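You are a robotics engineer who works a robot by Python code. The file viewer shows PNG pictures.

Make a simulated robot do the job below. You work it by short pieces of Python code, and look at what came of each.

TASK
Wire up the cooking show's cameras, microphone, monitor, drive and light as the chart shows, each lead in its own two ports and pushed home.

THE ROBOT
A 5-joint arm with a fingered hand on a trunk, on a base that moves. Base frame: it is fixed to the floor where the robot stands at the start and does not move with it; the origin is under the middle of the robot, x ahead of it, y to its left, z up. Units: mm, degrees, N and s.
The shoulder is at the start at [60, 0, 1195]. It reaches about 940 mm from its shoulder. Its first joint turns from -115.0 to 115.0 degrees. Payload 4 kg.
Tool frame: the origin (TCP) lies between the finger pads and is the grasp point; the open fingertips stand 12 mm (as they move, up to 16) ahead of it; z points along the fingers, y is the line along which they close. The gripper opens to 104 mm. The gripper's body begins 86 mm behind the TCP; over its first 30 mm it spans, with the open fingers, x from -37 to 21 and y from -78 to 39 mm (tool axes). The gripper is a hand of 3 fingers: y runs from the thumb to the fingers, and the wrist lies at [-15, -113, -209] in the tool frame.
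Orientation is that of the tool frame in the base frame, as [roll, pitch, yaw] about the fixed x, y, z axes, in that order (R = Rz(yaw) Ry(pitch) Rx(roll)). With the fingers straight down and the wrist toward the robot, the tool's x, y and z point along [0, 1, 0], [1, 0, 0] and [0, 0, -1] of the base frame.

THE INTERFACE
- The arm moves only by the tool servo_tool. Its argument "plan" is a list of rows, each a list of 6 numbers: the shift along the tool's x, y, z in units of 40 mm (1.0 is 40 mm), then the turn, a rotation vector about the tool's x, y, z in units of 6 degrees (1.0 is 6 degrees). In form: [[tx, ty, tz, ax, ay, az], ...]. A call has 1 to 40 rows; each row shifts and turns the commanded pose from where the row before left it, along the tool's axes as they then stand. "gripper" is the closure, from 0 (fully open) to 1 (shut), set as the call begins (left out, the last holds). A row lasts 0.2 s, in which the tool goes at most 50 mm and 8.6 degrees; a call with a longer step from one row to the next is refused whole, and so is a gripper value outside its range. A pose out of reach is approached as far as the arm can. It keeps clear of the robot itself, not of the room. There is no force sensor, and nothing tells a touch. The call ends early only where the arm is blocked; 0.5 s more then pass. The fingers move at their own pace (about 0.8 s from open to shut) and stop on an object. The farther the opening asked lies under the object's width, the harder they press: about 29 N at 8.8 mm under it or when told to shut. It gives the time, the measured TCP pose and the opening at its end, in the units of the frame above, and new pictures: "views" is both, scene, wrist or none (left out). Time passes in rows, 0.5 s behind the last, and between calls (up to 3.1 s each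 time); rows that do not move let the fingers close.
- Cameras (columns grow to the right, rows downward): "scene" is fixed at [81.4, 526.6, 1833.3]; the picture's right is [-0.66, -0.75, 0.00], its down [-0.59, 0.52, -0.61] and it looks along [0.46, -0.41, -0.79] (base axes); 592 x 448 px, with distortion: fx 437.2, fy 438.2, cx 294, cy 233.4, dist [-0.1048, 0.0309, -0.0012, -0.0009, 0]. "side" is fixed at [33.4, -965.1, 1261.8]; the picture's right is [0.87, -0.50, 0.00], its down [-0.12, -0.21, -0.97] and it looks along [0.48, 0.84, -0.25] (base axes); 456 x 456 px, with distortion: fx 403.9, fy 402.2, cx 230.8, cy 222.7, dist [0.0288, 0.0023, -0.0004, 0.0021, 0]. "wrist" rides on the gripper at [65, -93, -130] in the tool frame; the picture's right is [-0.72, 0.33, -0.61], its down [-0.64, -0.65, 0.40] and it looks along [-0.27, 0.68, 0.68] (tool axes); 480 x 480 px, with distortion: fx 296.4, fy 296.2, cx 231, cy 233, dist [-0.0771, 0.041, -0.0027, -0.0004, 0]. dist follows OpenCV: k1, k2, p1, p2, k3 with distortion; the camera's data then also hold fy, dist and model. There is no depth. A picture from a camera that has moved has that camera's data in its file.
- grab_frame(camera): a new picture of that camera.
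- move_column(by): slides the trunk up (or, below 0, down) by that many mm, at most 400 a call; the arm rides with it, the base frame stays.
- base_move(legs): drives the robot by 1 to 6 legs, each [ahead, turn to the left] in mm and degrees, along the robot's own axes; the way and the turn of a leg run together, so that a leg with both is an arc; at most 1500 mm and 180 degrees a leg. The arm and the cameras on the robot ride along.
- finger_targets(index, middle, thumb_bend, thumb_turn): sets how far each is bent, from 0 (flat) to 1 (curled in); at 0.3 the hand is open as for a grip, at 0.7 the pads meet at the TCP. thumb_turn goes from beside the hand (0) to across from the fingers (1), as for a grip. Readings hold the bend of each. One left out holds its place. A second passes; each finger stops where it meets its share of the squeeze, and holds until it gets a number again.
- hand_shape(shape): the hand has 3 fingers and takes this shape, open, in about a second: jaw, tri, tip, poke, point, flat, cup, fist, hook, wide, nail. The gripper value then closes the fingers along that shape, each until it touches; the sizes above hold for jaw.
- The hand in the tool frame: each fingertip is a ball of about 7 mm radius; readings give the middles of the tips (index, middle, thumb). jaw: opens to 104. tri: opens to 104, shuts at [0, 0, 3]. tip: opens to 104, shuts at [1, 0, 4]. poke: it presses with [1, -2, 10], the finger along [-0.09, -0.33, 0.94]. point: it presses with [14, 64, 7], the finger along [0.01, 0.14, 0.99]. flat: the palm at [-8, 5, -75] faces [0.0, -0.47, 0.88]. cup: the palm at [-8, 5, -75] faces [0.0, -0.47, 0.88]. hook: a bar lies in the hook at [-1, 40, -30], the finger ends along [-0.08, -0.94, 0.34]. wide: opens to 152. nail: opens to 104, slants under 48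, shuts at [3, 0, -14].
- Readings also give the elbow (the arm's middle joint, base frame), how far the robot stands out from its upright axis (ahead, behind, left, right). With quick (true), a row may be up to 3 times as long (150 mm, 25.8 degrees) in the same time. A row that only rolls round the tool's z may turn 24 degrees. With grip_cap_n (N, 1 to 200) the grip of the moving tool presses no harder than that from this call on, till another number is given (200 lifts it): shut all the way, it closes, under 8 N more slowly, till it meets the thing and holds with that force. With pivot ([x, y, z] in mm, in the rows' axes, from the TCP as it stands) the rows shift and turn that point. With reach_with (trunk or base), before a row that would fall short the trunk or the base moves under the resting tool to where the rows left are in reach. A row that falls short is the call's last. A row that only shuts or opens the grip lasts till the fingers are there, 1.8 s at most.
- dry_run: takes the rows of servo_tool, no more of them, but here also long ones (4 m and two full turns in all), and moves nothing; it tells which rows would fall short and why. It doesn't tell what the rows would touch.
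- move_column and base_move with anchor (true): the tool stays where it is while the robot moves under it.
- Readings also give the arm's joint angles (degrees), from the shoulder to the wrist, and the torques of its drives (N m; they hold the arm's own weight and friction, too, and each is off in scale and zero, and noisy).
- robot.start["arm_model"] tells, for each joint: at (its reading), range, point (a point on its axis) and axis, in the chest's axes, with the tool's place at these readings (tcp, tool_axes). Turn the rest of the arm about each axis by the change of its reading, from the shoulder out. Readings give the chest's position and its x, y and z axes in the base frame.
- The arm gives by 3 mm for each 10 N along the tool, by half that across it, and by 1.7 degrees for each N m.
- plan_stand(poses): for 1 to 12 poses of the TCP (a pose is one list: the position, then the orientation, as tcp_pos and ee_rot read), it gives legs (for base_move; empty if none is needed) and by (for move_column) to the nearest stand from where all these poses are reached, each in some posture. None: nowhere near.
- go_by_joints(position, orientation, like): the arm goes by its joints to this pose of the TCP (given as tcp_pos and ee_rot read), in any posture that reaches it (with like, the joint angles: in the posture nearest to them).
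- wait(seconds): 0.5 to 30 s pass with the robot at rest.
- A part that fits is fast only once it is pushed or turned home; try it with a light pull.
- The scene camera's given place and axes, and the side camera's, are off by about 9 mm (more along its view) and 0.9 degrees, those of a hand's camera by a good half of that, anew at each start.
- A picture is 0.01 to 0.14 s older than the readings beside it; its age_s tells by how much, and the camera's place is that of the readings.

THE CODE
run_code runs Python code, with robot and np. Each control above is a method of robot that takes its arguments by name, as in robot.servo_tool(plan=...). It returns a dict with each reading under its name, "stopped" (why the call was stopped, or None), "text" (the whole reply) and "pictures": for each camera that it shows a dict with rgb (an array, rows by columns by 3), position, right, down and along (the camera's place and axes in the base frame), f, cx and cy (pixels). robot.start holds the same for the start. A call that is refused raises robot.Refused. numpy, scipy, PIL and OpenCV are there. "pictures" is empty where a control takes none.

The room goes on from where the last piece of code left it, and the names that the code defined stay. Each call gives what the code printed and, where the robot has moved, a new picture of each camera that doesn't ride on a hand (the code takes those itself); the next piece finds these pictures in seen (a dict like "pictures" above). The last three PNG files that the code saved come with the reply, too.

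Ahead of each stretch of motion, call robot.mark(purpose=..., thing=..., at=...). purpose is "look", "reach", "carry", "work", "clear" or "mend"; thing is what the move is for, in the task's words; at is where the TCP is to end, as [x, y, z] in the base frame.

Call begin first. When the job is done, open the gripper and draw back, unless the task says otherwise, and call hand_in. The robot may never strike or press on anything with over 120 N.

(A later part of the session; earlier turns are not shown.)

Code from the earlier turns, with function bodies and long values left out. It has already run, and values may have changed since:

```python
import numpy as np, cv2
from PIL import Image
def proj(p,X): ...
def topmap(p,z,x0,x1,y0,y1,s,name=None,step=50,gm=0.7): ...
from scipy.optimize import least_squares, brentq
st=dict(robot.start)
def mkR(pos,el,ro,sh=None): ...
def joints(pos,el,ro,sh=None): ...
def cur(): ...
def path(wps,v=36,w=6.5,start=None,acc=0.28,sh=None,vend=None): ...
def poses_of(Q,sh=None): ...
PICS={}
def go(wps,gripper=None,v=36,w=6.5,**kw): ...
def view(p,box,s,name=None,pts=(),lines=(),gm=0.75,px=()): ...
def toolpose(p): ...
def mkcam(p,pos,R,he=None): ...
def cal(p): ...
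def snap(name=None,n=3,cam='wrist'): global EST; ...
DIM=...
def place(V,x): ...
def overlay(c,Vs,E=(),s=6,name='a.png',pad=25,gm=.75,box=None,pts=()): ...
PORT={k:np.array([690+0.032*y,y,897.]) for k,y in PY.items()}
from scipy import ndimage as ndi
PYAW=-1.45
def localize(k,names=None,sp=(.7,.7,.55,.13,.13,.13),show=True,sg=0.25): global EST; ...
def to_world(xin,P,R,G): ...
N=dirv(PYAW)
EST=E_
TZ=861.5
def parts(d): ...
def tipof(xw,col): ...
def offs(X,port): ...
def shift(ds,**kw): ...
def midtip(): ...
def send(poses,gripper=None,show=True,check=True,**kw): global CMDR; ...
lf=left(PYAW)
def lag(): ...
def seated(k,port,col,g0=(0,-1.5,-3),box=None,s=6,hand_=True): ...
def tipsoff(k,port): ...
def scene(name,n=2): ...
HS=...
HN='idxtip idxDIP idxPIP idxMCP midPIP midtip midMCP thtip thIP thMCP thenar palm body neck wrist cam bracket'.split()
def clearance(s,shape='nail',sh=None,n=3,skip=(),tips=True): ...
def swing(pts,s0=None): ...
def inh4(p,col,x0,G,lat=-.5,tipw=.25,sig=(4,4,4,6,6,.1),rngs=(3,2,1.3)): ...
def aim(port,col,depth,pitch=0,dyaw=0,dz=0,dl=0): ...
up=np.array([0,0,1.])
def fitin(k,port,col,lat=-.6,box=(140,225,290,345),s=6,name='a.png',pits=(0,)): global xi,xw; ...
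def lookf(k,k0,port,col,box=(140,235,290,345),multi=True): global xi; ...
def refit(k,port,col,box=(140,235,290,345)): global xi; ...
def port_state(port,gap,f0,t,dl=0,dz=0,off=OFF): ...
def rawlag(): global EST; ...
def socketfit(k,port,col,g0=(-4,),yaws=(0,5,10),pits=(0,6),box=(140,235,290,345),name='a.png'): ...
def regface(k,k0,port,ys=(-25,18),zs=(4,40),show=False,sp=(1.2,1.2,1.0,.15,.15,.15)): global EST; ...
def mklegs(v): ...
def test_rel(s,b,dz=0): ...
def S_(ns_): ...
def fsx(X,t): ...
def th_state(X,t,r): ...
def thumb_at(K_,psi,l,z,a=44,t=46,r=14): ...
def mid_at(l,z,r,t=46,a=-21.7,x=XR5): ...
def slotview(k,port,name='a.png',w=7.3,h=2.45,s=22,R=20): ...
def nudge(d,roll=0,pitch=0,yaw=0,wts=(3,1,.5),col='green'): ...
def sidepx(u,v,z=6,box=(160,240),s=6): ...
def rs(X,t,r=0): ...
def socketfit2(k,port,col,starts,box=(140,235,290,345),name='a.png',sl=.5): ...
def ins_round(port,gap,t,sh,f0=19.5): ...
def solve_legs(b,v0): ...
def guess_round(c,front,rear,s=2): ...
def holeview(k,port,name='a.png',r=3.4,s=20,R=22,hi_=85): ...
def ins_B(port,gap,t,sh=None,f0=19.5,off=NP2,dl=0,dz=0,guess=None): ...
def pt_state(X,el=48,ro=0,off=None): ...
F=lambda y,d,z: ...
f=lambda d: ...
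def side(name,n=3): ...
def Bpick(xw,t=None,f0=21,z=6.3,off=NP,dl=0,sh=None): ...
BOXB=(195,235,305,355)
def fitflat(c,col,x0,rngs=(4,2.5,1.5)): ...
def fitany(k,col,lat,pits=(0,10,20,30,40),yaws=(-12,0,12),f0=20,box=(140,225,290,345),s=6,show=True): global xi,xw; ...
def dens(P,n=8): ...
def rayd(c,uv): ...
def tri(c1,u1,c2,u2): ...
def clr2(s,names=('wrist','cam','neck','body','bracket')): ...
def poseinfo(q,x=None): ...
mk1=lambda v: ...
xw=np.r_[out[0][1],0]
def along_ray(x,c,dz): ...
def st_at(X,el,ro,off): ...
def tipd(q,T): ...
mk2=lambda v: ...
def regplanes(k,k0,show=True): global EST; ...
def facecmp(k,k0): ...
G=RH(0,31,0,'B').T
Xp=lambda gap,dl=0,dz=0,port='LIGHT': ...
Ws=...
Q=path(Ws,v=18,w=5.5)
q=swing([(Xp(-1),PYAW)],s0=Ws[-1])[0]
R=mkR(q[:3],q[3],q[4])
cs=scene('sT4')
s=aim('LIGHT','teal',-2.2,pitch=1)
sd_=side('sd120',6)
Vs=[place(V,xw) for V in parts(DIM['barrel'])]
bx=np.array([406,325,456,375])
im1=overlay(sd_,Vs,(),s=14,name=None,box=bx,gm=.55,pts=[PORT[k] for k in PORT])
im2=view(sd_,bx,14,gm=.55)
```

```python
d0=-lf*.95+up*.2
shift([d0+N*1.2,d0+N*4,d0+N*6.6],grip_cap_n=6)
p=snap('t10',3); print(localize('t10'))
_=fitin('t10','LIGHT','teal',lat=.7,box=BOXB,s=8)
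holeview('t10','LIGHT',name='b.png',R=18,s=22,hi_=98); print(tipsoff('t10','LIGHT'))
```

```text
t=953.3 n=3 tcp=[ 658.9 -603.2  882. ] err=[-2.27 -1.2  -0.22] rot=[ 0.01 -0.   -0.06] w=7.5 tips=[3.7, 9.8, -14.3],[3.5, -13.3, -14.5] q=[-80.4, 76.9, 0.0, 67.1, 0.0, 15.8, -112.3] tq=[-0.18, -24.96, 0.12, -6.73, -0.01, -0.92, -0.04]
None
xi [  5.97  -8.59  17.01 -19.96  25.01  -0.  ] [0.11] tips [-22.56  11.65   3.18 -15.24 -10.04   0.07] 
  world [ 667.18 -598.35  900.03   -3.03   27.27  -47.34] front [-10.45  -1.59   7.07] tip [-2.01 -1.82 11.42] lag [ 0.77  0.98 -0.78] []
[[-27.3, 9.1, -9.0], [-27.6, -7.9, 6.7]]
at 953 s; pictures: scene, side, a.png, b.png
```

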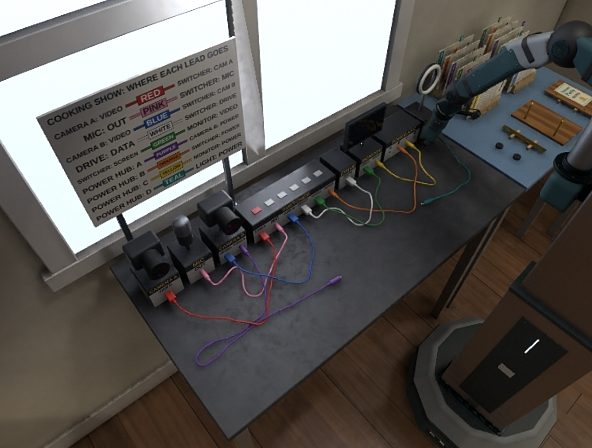

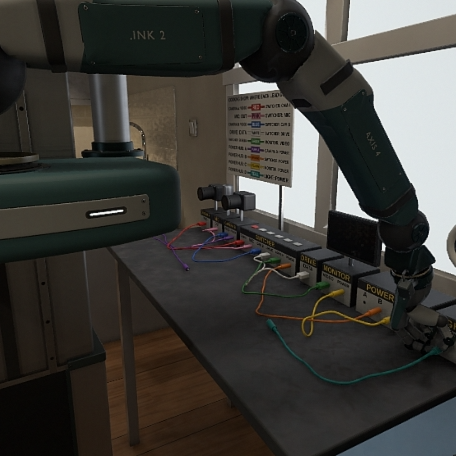

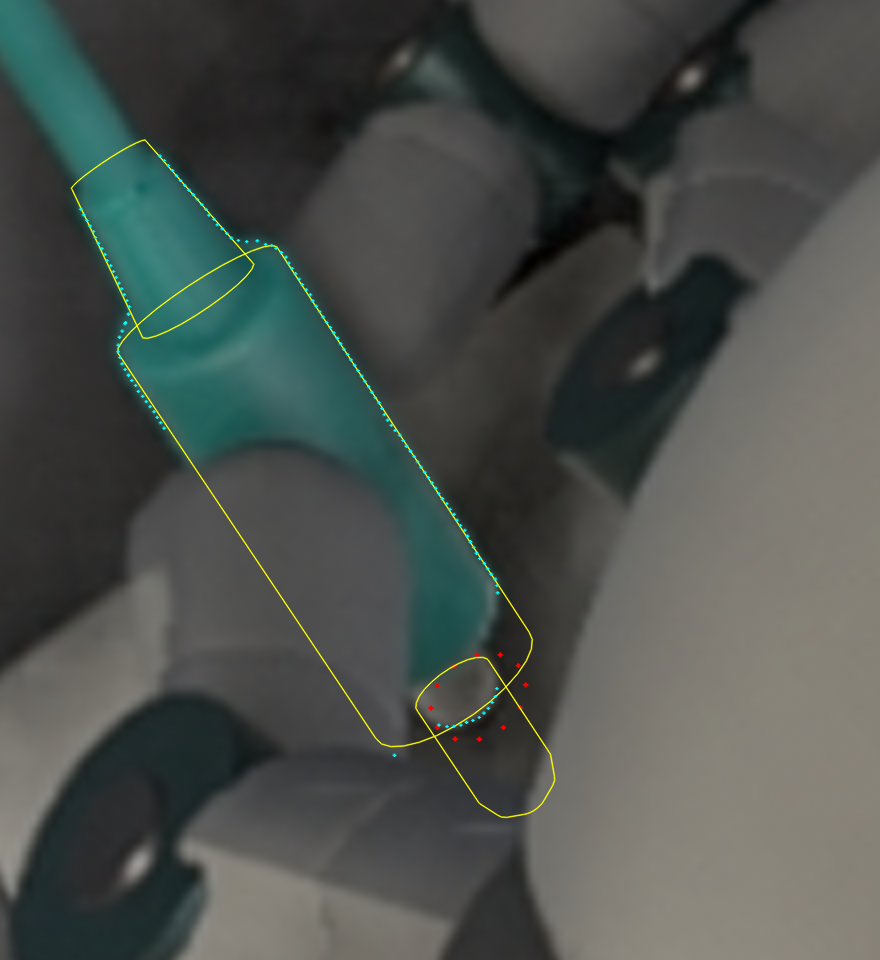

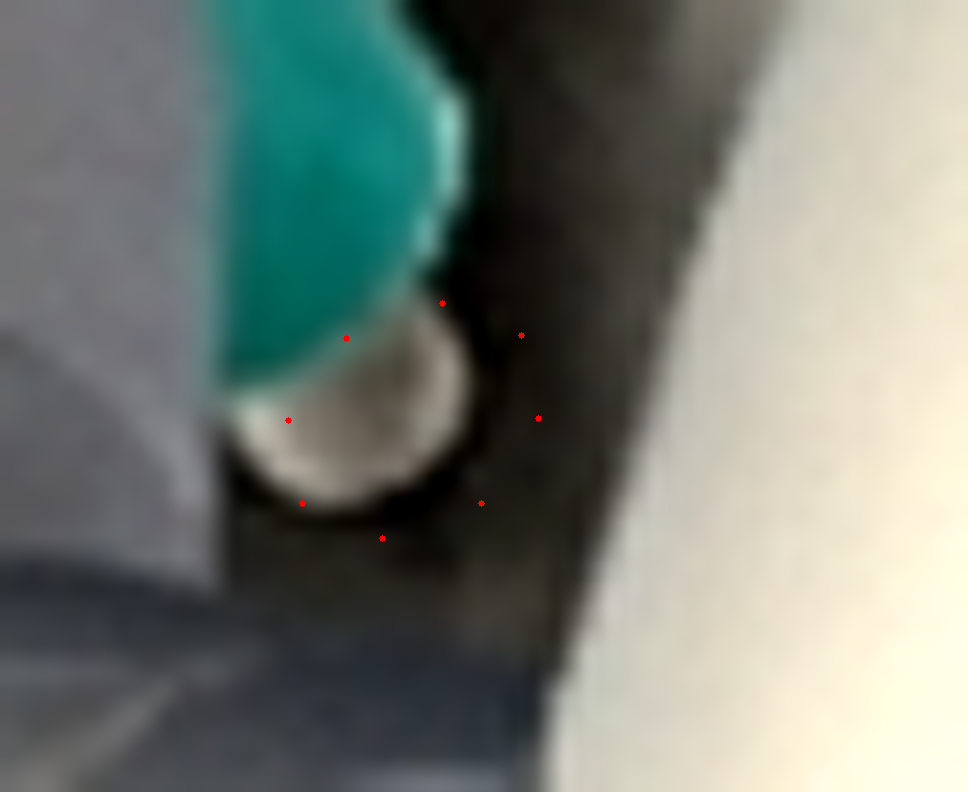

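```python
def reggen(k,k0,X,show=True,port='LIGHT',sp=1.0):
    global EST
    c0=cal(PICS[k0]); p=PICS[k]; P0,R0_=p['fit'] if 'fit' in p else toolpose(p)
    gr=lambda q: cv2.GaussianBlur(np.log(q['f32'].astype(np.float32).mean(2)+8),(0,0),.8)
    hp=lambda im: im-cv2.GaussianBlur(im,(0,0),4)
    I0,I1=hp(gr(PICS[k0])),hp(gr(p)); smp=lambda I,uv: ndi.map_coordinates(I,[uv[:,1],uv[:,0]],order=1,mode='nearest')
    u0=proj(c0,X); u1=proj(mkcam(p,P0,R0_),X)
    ok=lambda u:(u>5).all(1)&(u<475).all(1)&(HM[np.clip(u[:,1].astype(int),0,479),np.clip(u[:,0].astype(int),0,479)]==0)
    X=X[ok(u0)&ok(u1)]; v0=smp(I0,proj(c0,X))
    def f(d): return np.r_[(smp(I1,proj(mkcam(p,P0+d,R0_),X))-v0)/.05,d/sp]
    r=least_squares(f,np.zeros(3),loss='soft_l1'); d=r.x
    if show: print('shift',offs(PORT[port]+d,port).round(2),'n',len(X),'cost',round(r.cost),round(0.5*np.sum(2*(np.sqrt(1+f(np.zeros(3))**2)-1))))
    p['fit']=(P0+d,R0_); EST=p['fit']; return X
HM=np.zeros((480,480),np.uint8)
cv2.fillPoly(HM,[np.array([(480,165),(350,148),(315,165),(275,193),(236,245),(208,275),(208,318),(194,345),(200,366),(245,388),(262,410),(300,414),(398,338),(415,385),(480,445)])],1)
HM=cv2.dilate(HM,np.ones((7,7),np.uint8))
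B=PORT['LIGHT']
XL=np.array([B+lf*y+up*z for y in np.arange(-31,31,.7) for z in np.arange(-31,48,1.)]+[B+lf*y+N*x+up*48 for y in np.arange(-32,32,1.5) for x in np.arange(0,62,1.5)]+[B+lf*y+N*x-up*31.5 for y in np.arange(-62,-40,1.) for x in np.arange(-120,0,4.)])
X_=reggen('t10','t9',XL)
view(cal(PICS['t10']),(0,0,480,480),2,name='c.png',pts=X_[::23])
xi=np.array([8.2,-2.8,12.3,-.15,8,0])
_=fitin('t10','LIGHT','teal',lat=.7,box=BOXB,s=8)
holeview('t10','LIGHT',name='b.png',R=18,s=22,hi_=98); print(tipsoff('t10','LIGHT'),tipsoff('t9','LIGHT'))
```

```text
shift [0.5  0.82 0.26] n 2390 cost 224 1478
xi [ 7.62 -2.88 12.07 -1.31 10.29  0.  ] [0.14] tips [-18.46  12.26   1.61 -17.82 -10.84   1.77] 
  world [ 668.91 -596.75  892.7    -0.58    4.37  -42.26] front [-8.76  0.05 -0.26] tip [0.71 0.2  0.46] lag [ 0.27  0.16 -1.04] []
[[-26.8, 9.9, -8.7], [-27.1, -7.1, 7.0]] [[-31.5, 10.0, -8.7], [-32.4, -6.4, 6.6]]
at 953 s; pictures: scene, side, c.png, a.png, b.png
```

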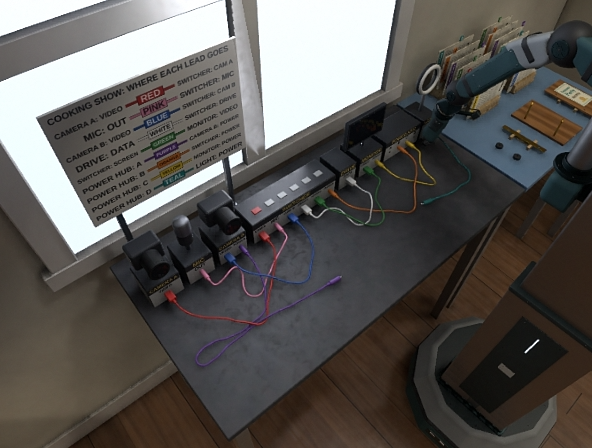

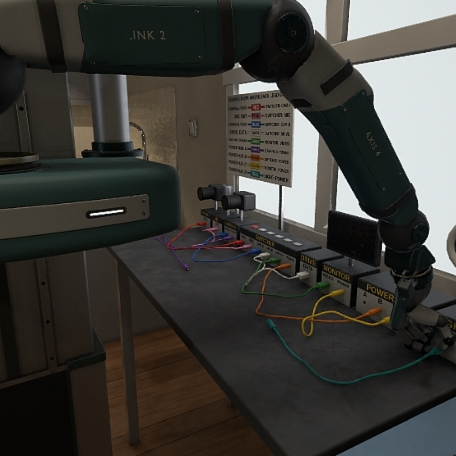

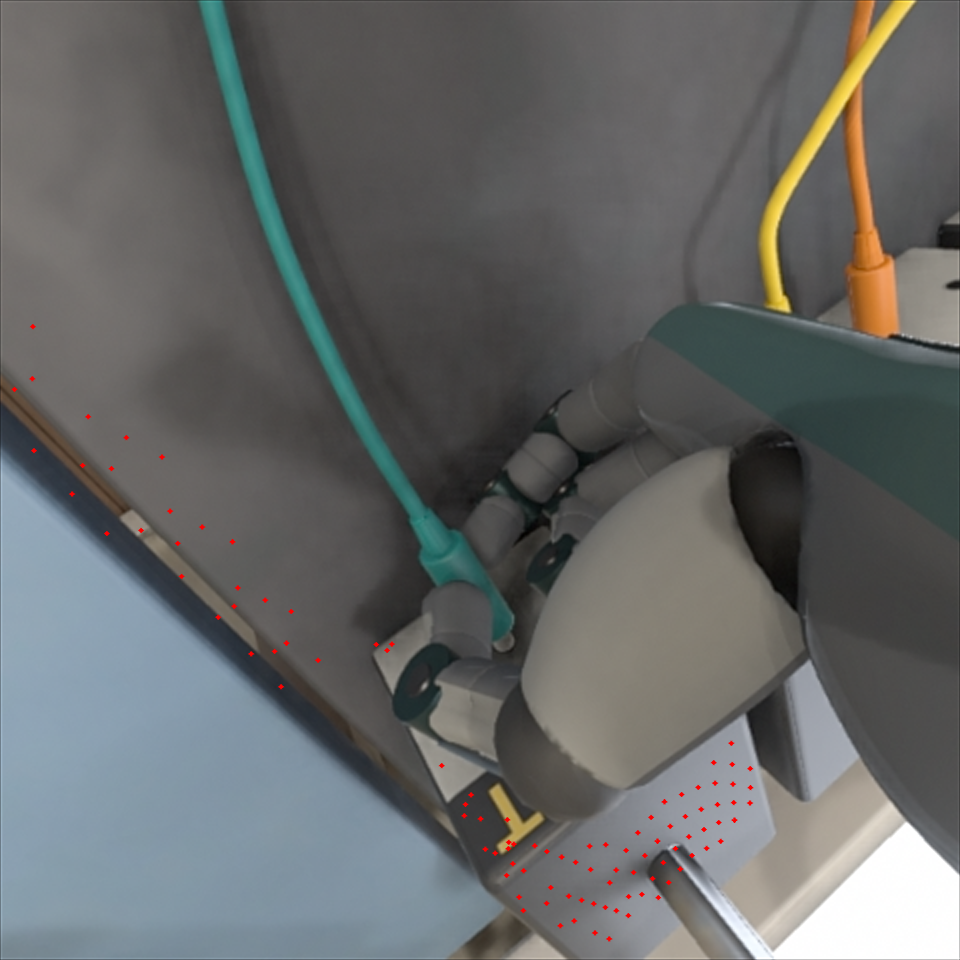

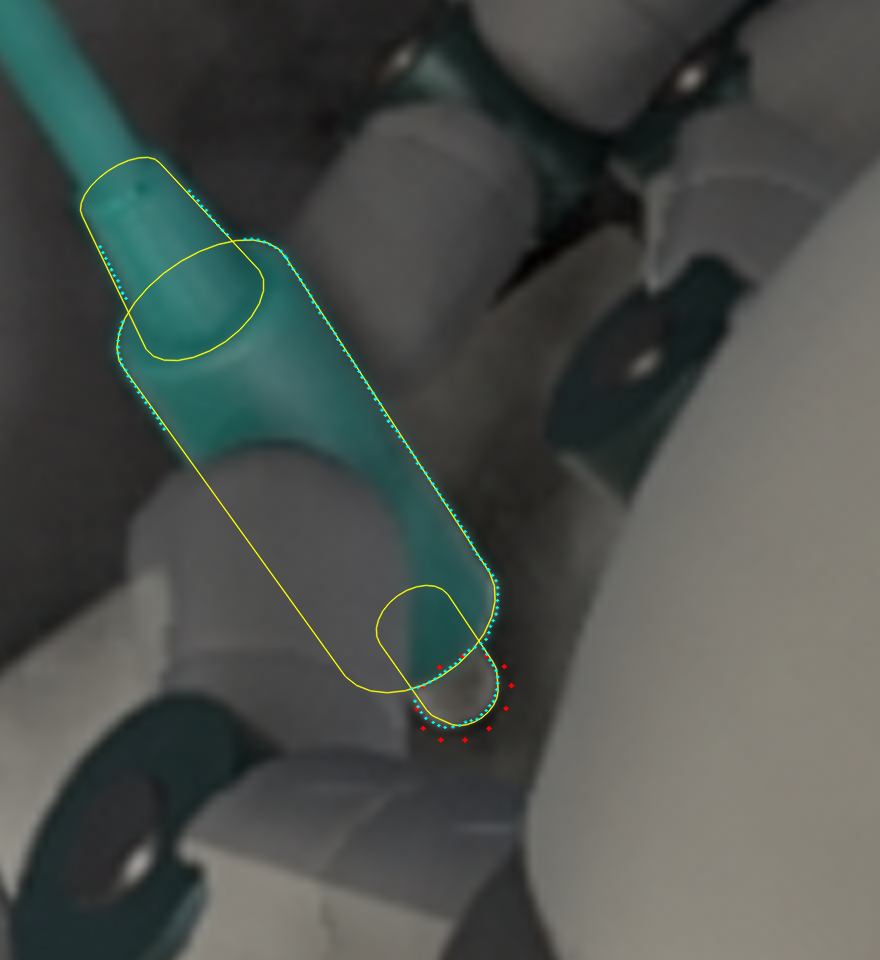

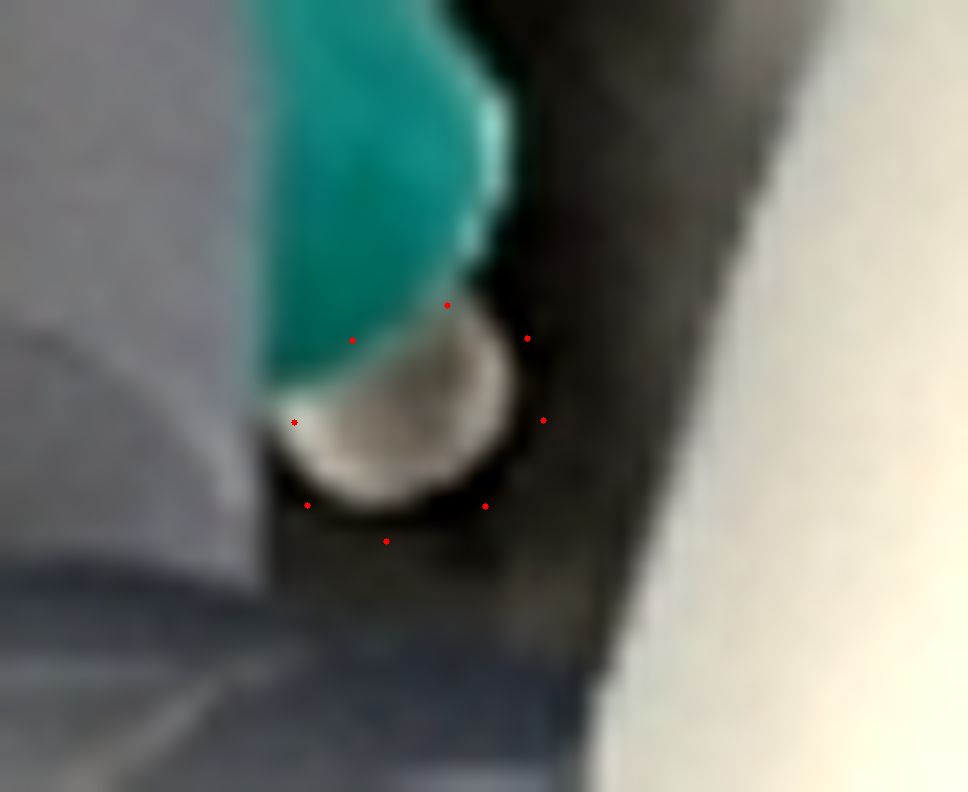

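```python
a=view(cal(PICS['o8']),BOXB,7,gm=.6); b=view(cal(PICS['t10']),BOXB,7,gm=.6)
Image.fromarray(np.hstack([a,b])).save('b.png')
print(tipsoff('o7','HUB_B'),tipsoff('o8','HUB_B'),tipsoff('o9','HUB_B'),tipsoff('o10','HUB_B'))
for k in ('o7','o8','o9','t9','t10'): print(k,PICS[k]['st']['joint torques'],PICS[k]['st']['fingertips'],PICS[k]['st']['gripper_width'])
for lat in (0,.7,1.4,2.0):
    x_,sd,E,res,q=inh4(PICS['t10'],'teal',xi,G,lat=lat,tipw=.15,sig=(6,6,6,12,12,.1),rngs=(2,1.5,1.2)); c=cal(PICS['t10']); w=to_world(x_,c['P'],c['R'],G)
    print(lat,w[3:5].round(1),offs(w[:3],'LIGHT').round(2),offs(tipof(w,'teal'),'LIGHT').round(2),res,sd.round(2))
```

```text
[[-34.0, 10.7, -7.9], [-33.2, -7.1, 6.5]] [[-27.6, 9.8, -7.0], [-27.1, -7.6, 6.5]] [[-21.1, 9.0, -7.4], [-20.1, -7.0, 5.7]] [[-20.0, 9.3, -6.9], [-19.0, -6.6, 6.3]]
o7 [-0.45, -21.97, 0.22, -5.21, -0.01, -0.22, 0.06] [[3.4, 10.1, -13.6], [-9.5, -3.7, -53.6], [3.3, -12.7, -14.5]] 7.1
o8 [0.41, -24.0, 0.06, -7.15, -0.03, -1.16, -0.11] [[2.9, 9.3, -13.9], [-8.7, -2.3, -58.8], [3.3, -12.7, -14.5]] 6.8
o9 [0.65, -27.66, 0.22, -10.96, -0.02, -2.75, -0.29] [[4.3, 9.2, -14.5], [-9.3, -2.6, -58.0], [4.1, -11.5, -15.4]] 5.5
t9 [-0.75, -23.07, 0.19, -5.79, -0.02, -0.38, 0.1] [[3.2, 9.1, -13.9], [-8.5, -2.4, -52.5], [3.5, -13.3, -14.5]] 7.5
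t10 [-0.18, -24.96, 0.12, -6.73, -0.01, -0.92, -0.04] [[3.7, 9.8, -14.3], [-8.5, -2.4, -52.5], [3.5, -13.3, -14.5]] 7.5
0 [-0.6  5.4] [-8.14  0.13 -0.76] [1.32 0.27 0.13] [0.14] [0.18 0.14 0.11 0.37 0.34 0.1 ]
0.7 [-0.6  4.4] [-8.76  0.05 -0.26] [0.71 0.2  0.46] [0.14] [0.18 0.14 0.1  0.34 0.31 0.1 ]
1.4 [-0.6  3.5] [-9.41 -0.02  0.29] [0.07 0.12 0.88] [0.13] [0.18 0.14 0.1  0.33 0.3  0.1 ]
2.0 [-0.6  2.9] [-9.96 -0.1   0.79] [-0.47  0.05  1.27] [0.19] [0.18 0.14 0.1  0.32 0.3  0.1 ]
at 953 s; pictures: b.png
```

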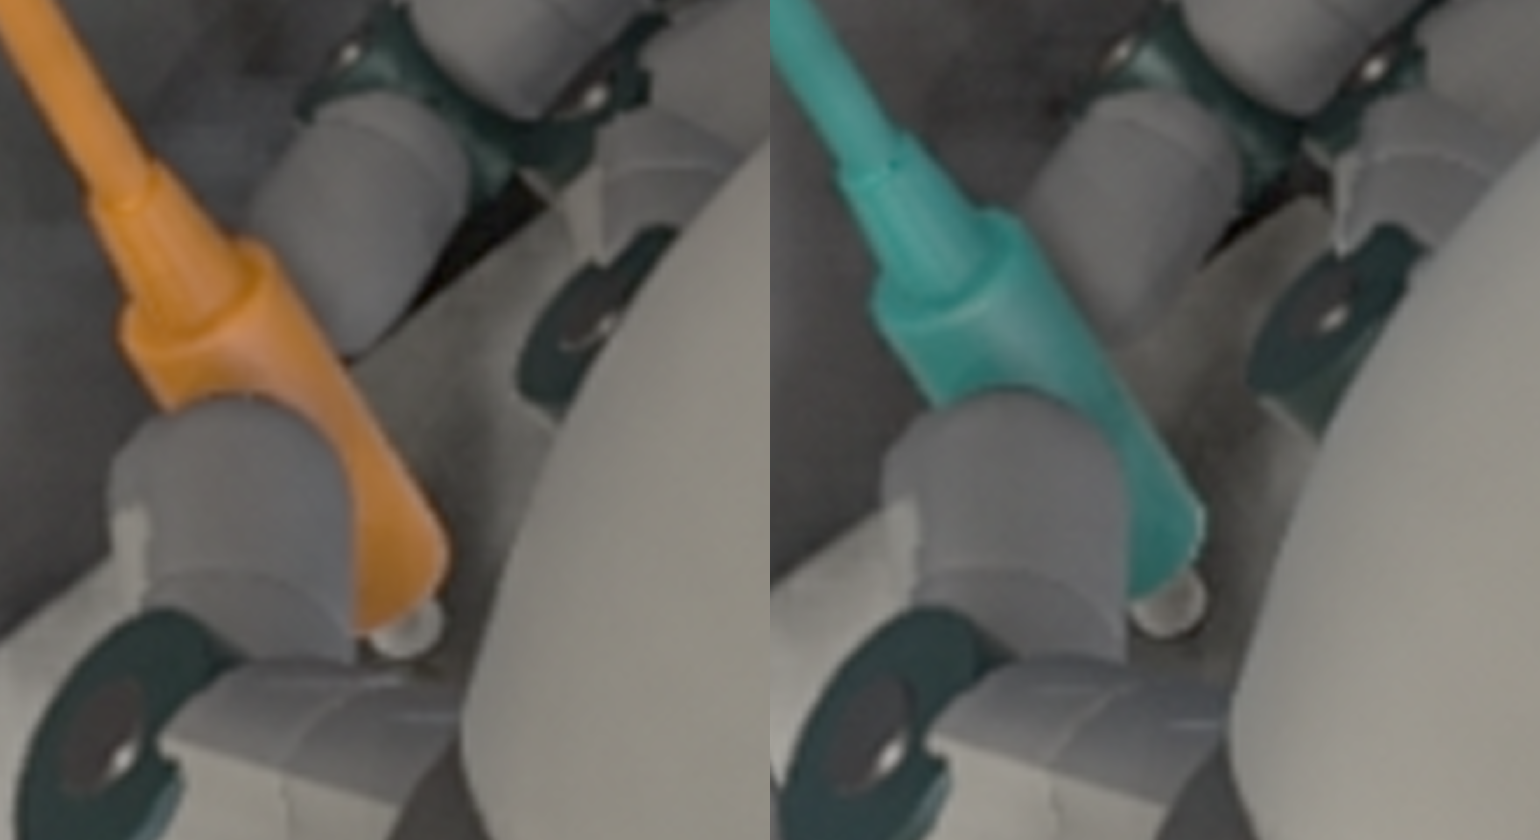

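```python
d0=lf*.8+up*2.2
shift([d0*.4+N*.2,d0*.75+N*.8,d0*.9+N*3.5,d0+N*8,d0+up*.3+N*12.6],gripper=1.0,grip_cap_n=26)
p=snap('t11',3); reggen('t11','t9',XL); print(st['fingertips'], tipsoff('t11','LIGHT'))
xi[0]-=1; xi[4]-=2
_=fitin('t11','LIGHT','teal',lat=.7,box=BOXB,s=8)
Image.fromarray(seated('t11','LIGHT','teal',g0=(0,-1.5,-3,-5),box=BOXB,s=8)).save('b.png')
view(cal(PICS['t11']),(170,200,330,380),6,gm=.6,name='c.png'); print(clearance(cur()))
```

```text
t=954.9 n=5 tcp=[ 665.1 -600.8  881.4] err=[-7.41  0.44 -3.5 ] rot=[ 0.11  0.35 -0.3 ] w=4.8 tips=[2.9, 9.2, -13.9],[6.1, -11.5, -16.5] q=[-80.7, 78.2, 0.0, 64.1, 0.0, 17.9, -112.0] tq=[-1.99, -31.63, 0.09, -13.75, -0.01, -3.73, -0.45]
shift [0.85 0.45 0.76] n 2305 cost 322 1602
[[2.9, 9.2, -13.9], [-7.7, -1.8, -59.4], [6.1, -11.5, -16.5]] [[-19.5, 11.2, -8.2], [-23.7, -3.5, 6.4]]
xi [ 4.57 -3.92 11.15 -7.21  9.05 -0.  ] [0.11] tips [-15.67  11.24   1.76 -17.02  -9.81   2.56] 
  world [ 672.23 -596.25  892.97   -5.73    7.06  -42.63] front [-5.45  0.64  0.  ] tip [ 3.95 -0.07  1.17] lag [ 6.32 -1.2   1.24] []
t11 LIGHT gap,lat,z,yaw,pitch,roll [-4.47  0.51  0.1  -3.03  0.75 -0.  ] sd 0.32 [0.19] 62
[(2, 'midPIP', 'boxes'), (6, 'idxDIP', 'table'), (7, 'idxPIP', 'table')]
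at 955 s; pictures: scene, side, a.png, b.png, c.png
```

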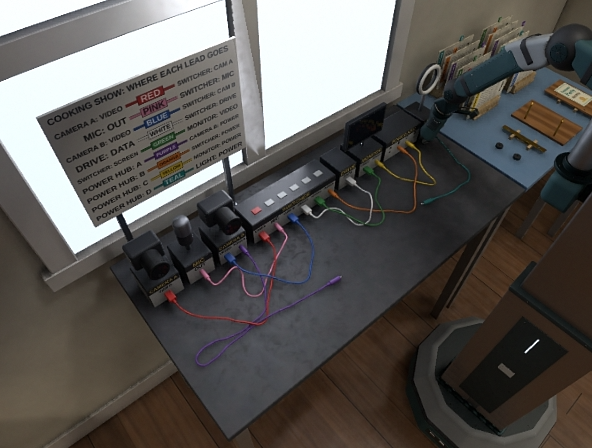

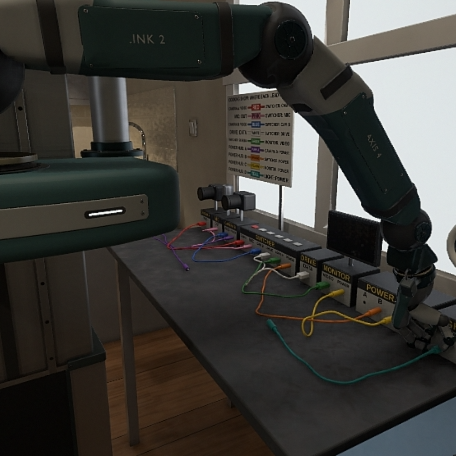

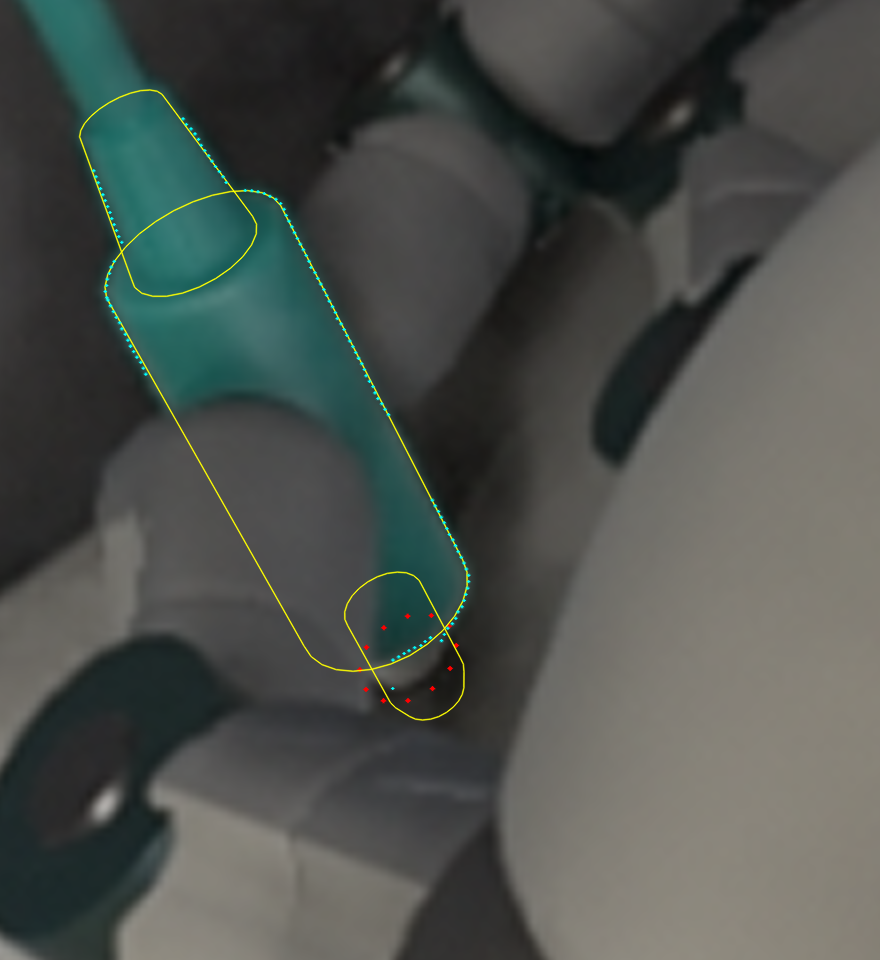

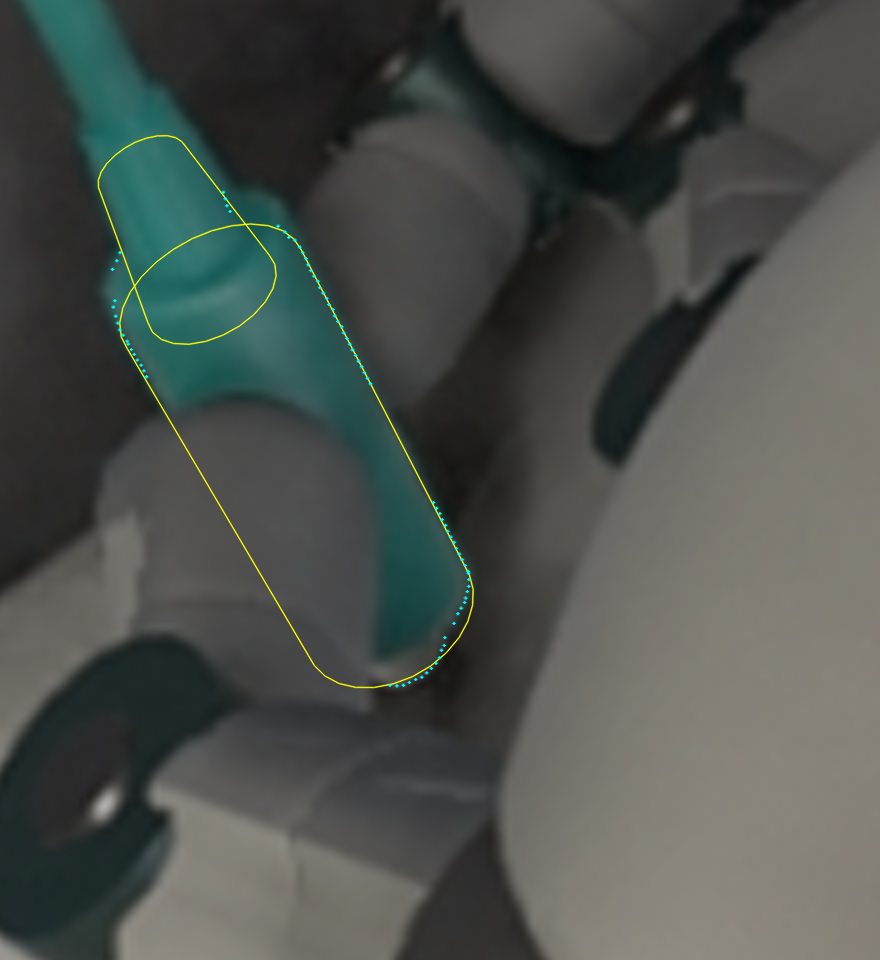

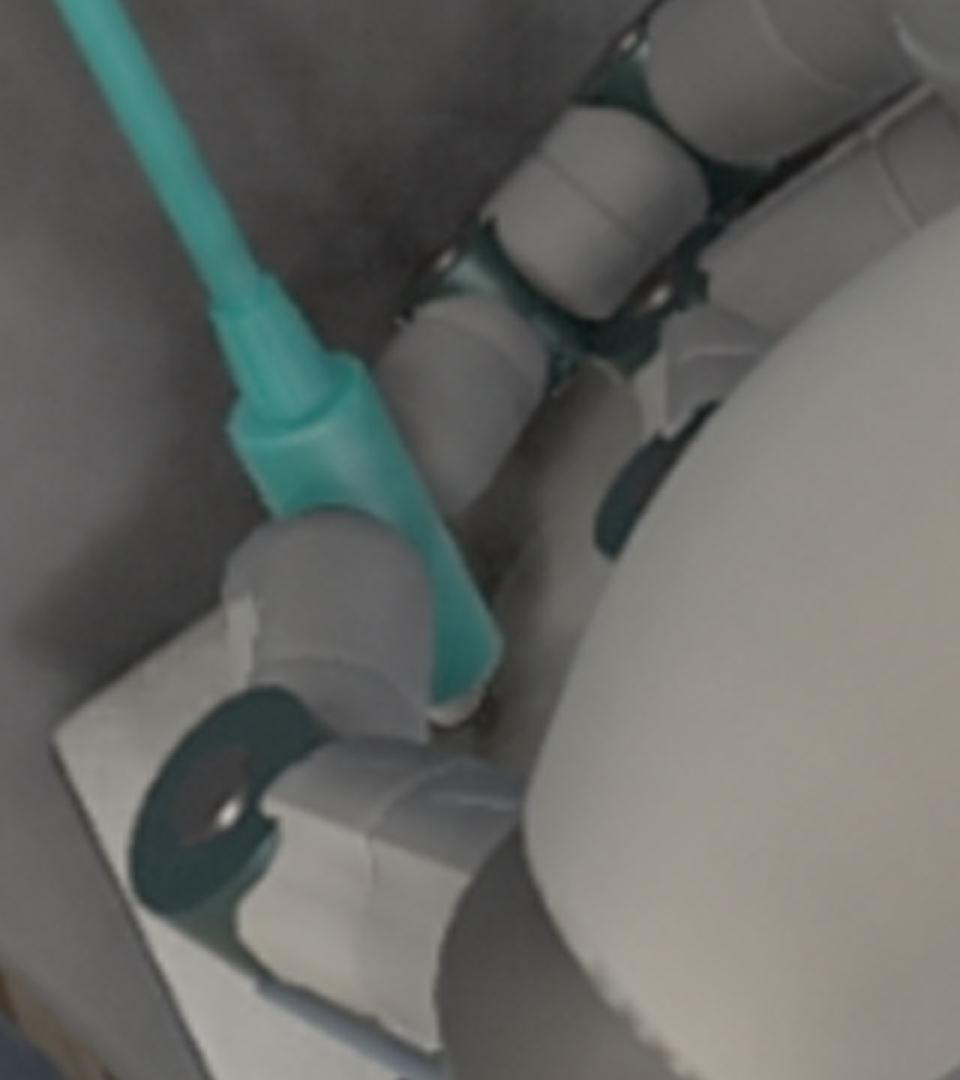

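```python
d0=-lf*2.1+up*2.7
shift([d0*.4-N*2,d0*.75-N*3,d0*.9-N*.5,d0+N*2.2],gripper=1.0,grip_cap_n=30)
p=snap('t12',3); reggen('t12','t9',XL); print(st['fingertips'], tipsoff('t12','LIGHT'))
xi[3]+=5; xi[4]-=1; xi[1]+=1.5
_=fitin('t12','LIGHT','teal',lat=.7,box=BOXB,s=8)
view(cal(PICS['t12']),(170,200,330,380),6,gm=.6,name='c.png'); print(clearance(cur()))
```

```text
t=956.2 n=4 tcp=[ 670.1 -603.7  883.2] err=[ 1.62 -1.38 -1.95] rot=[-0.01  0.34  0.18] w=3.8 tips=[4.1, 8.8, -13.2],[4.5, -11.4, -15.3] q=[-80.5, 78.4, 0.0, 62.8, 0.0, 19.3, -112.3] tq=[-1.75, -31.65, 0.11, -12.81, 0.0, -3.03, -0.28]
shift [0.38 1.52 0.92] n 1883 cost 453 2199
[[4.1, 8.8, -13.2], [-7.7, -1.8, -59.4], [4.5, -11.4, -15.3]] [[-16.1, 7.8, -6.7], [-17.4, -6.0, 8.1]]
xi [ 4.25 -1.63 11.07  1.54  5.68  0.  ] [0.1] tips [-14.39  10.82  -0.44 -16.19  -9.34   1.34] 
  world [ 676.21 -596.94  893.37   -1.45   -1.63  -41.73] front [-1.46  0.05  0.41] tip [8.04 0.05 0.14] lag [ 4.3  -0.41  1.81] []
[(-2, 'midPIP', 'boxes'), (5, 'thtip', 'boxes'), (6, 'idxtip', 'boxes')]
at 956 s; pictures: scene, side, a.png, c.png
```

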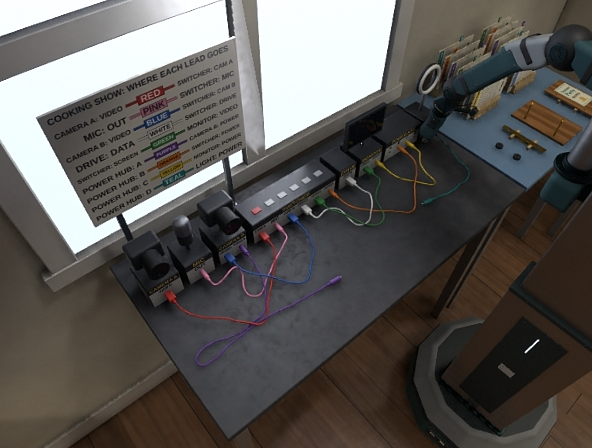

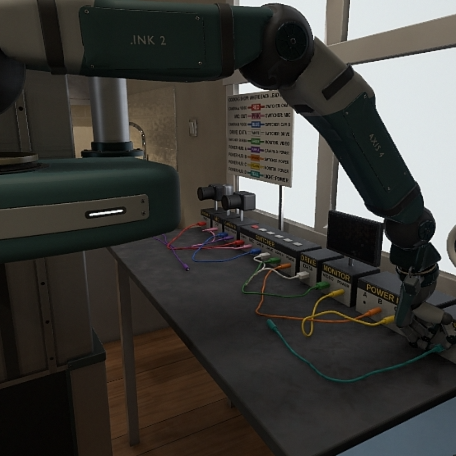

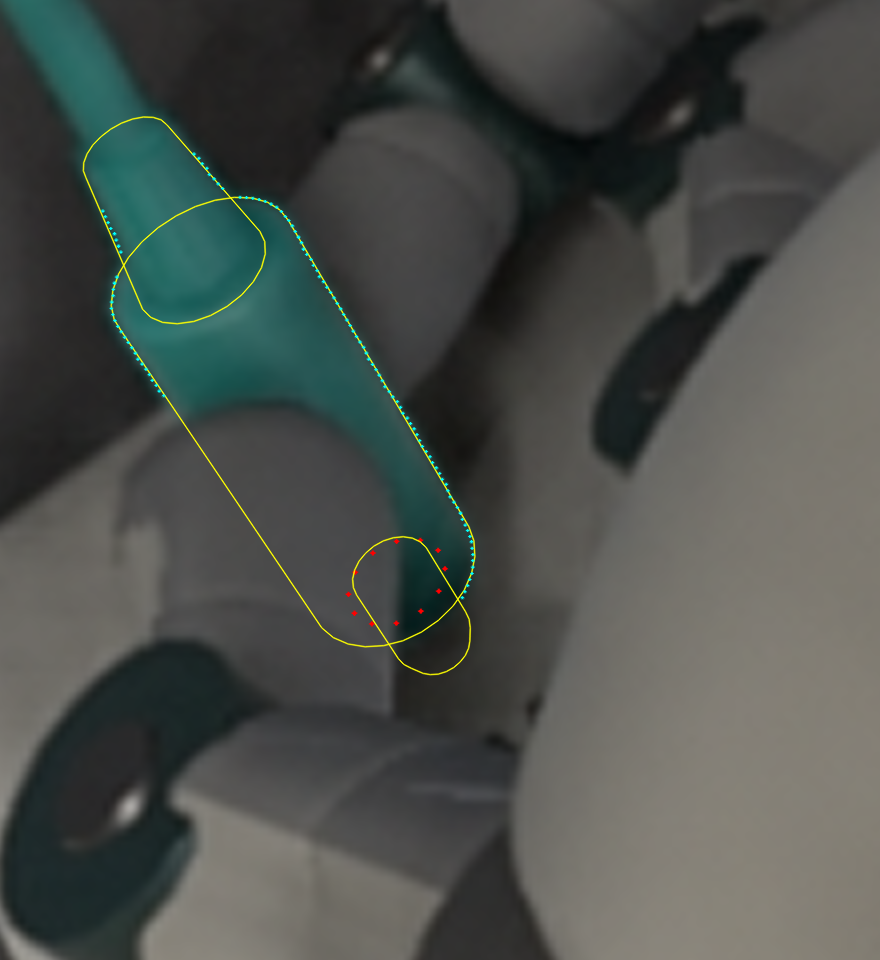

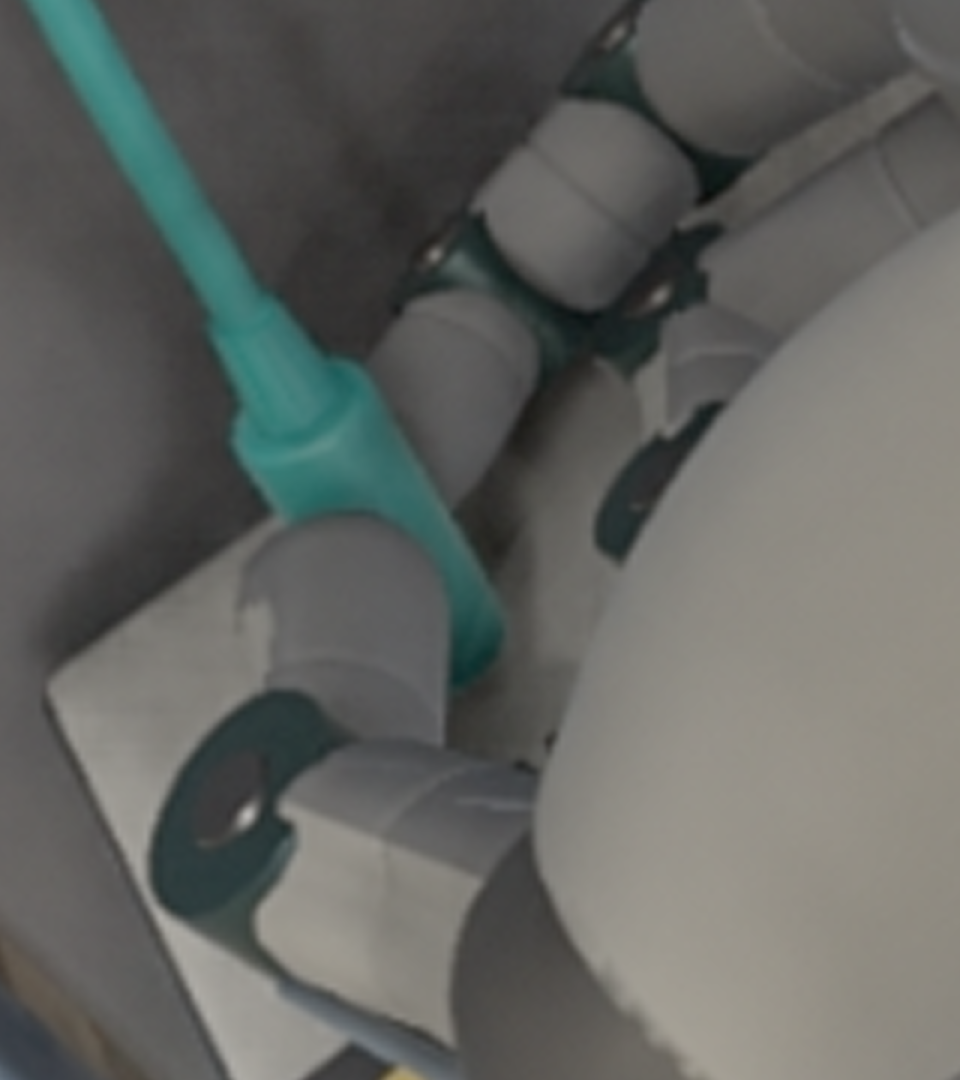

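```python
Image.fromarray(seated('t12','LIGHT','teal',g0=(0,-1,-2),box=BOXB,s=8)).save('c.png')
shift([N*1.2+up*.1,N*2.8+up*.3])
p=snap('t13',3); reggen('t13','t12',XL); print(st['fingertips'], tipsoff('t13','LIGHT'))
_=fitin('t13','LIGHT','teal',lat=.7,box=BOXB,s=8)
Image.fromarray(seated('t13','LIGHT','teal',g0=(0,-1,-2),box=BOXB,s=8)).save('b.png')
```

```text
t12 LIGHT gap,lat,z,yaw,pitch,roll [-1.12  0.11  0.16 -0.01 -0.99 -0.  ] sd 0.27 [0.1] 98
t=956.9 n=2 tcp=[ 670.  -603.9  883.1] err=[-3.33 -1.28 -1.66] rot=[ 0.07  0.51 -0.05] w=3.7 tips=[4.1, 8.8, -13.2],[4.5, -11.4, -15.3] q=[-80.5, 78.9, 0.0, 61.8, 0.0, 20.5, -112.3] tq=[-2.96, -34.67, 0.43, -15.14, -0.03, -4.58, -0.56]
shift [0.14 0.96 0.2 ] n 2255 cost 153 1341
[[4.1, 8.8, -13.2], [-7.7, -1.8, -59.4], [4.5, -11.4, -15.3]] [[-16.1, 7.5, -6.8], [-17.4, -6.3, 8.0]]
xi [ 4.48 -1.51 11.3   1.89  6.12  0.  ] [0.08] tips [-14.59  10.79  -0.55 -16.49  -9.35   1.26] 
  world [ 676.46 -597.01  893.24   -0.9    -2.01  -41.68] front [-1.21 -0.02  0.28] tip [ 8.29  0.07 -0.05] lag [ 6.88 -0.05  2.19] []
t13 LIGHT gap,lat,z,yaw,pitch,roll [-0.83  0.04  0.06  0.52 -1.17 -0.  ] sd 0.27 [0.08] 98
at 957 s; pictures: scene, side, c.png, a.png, b.png
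```

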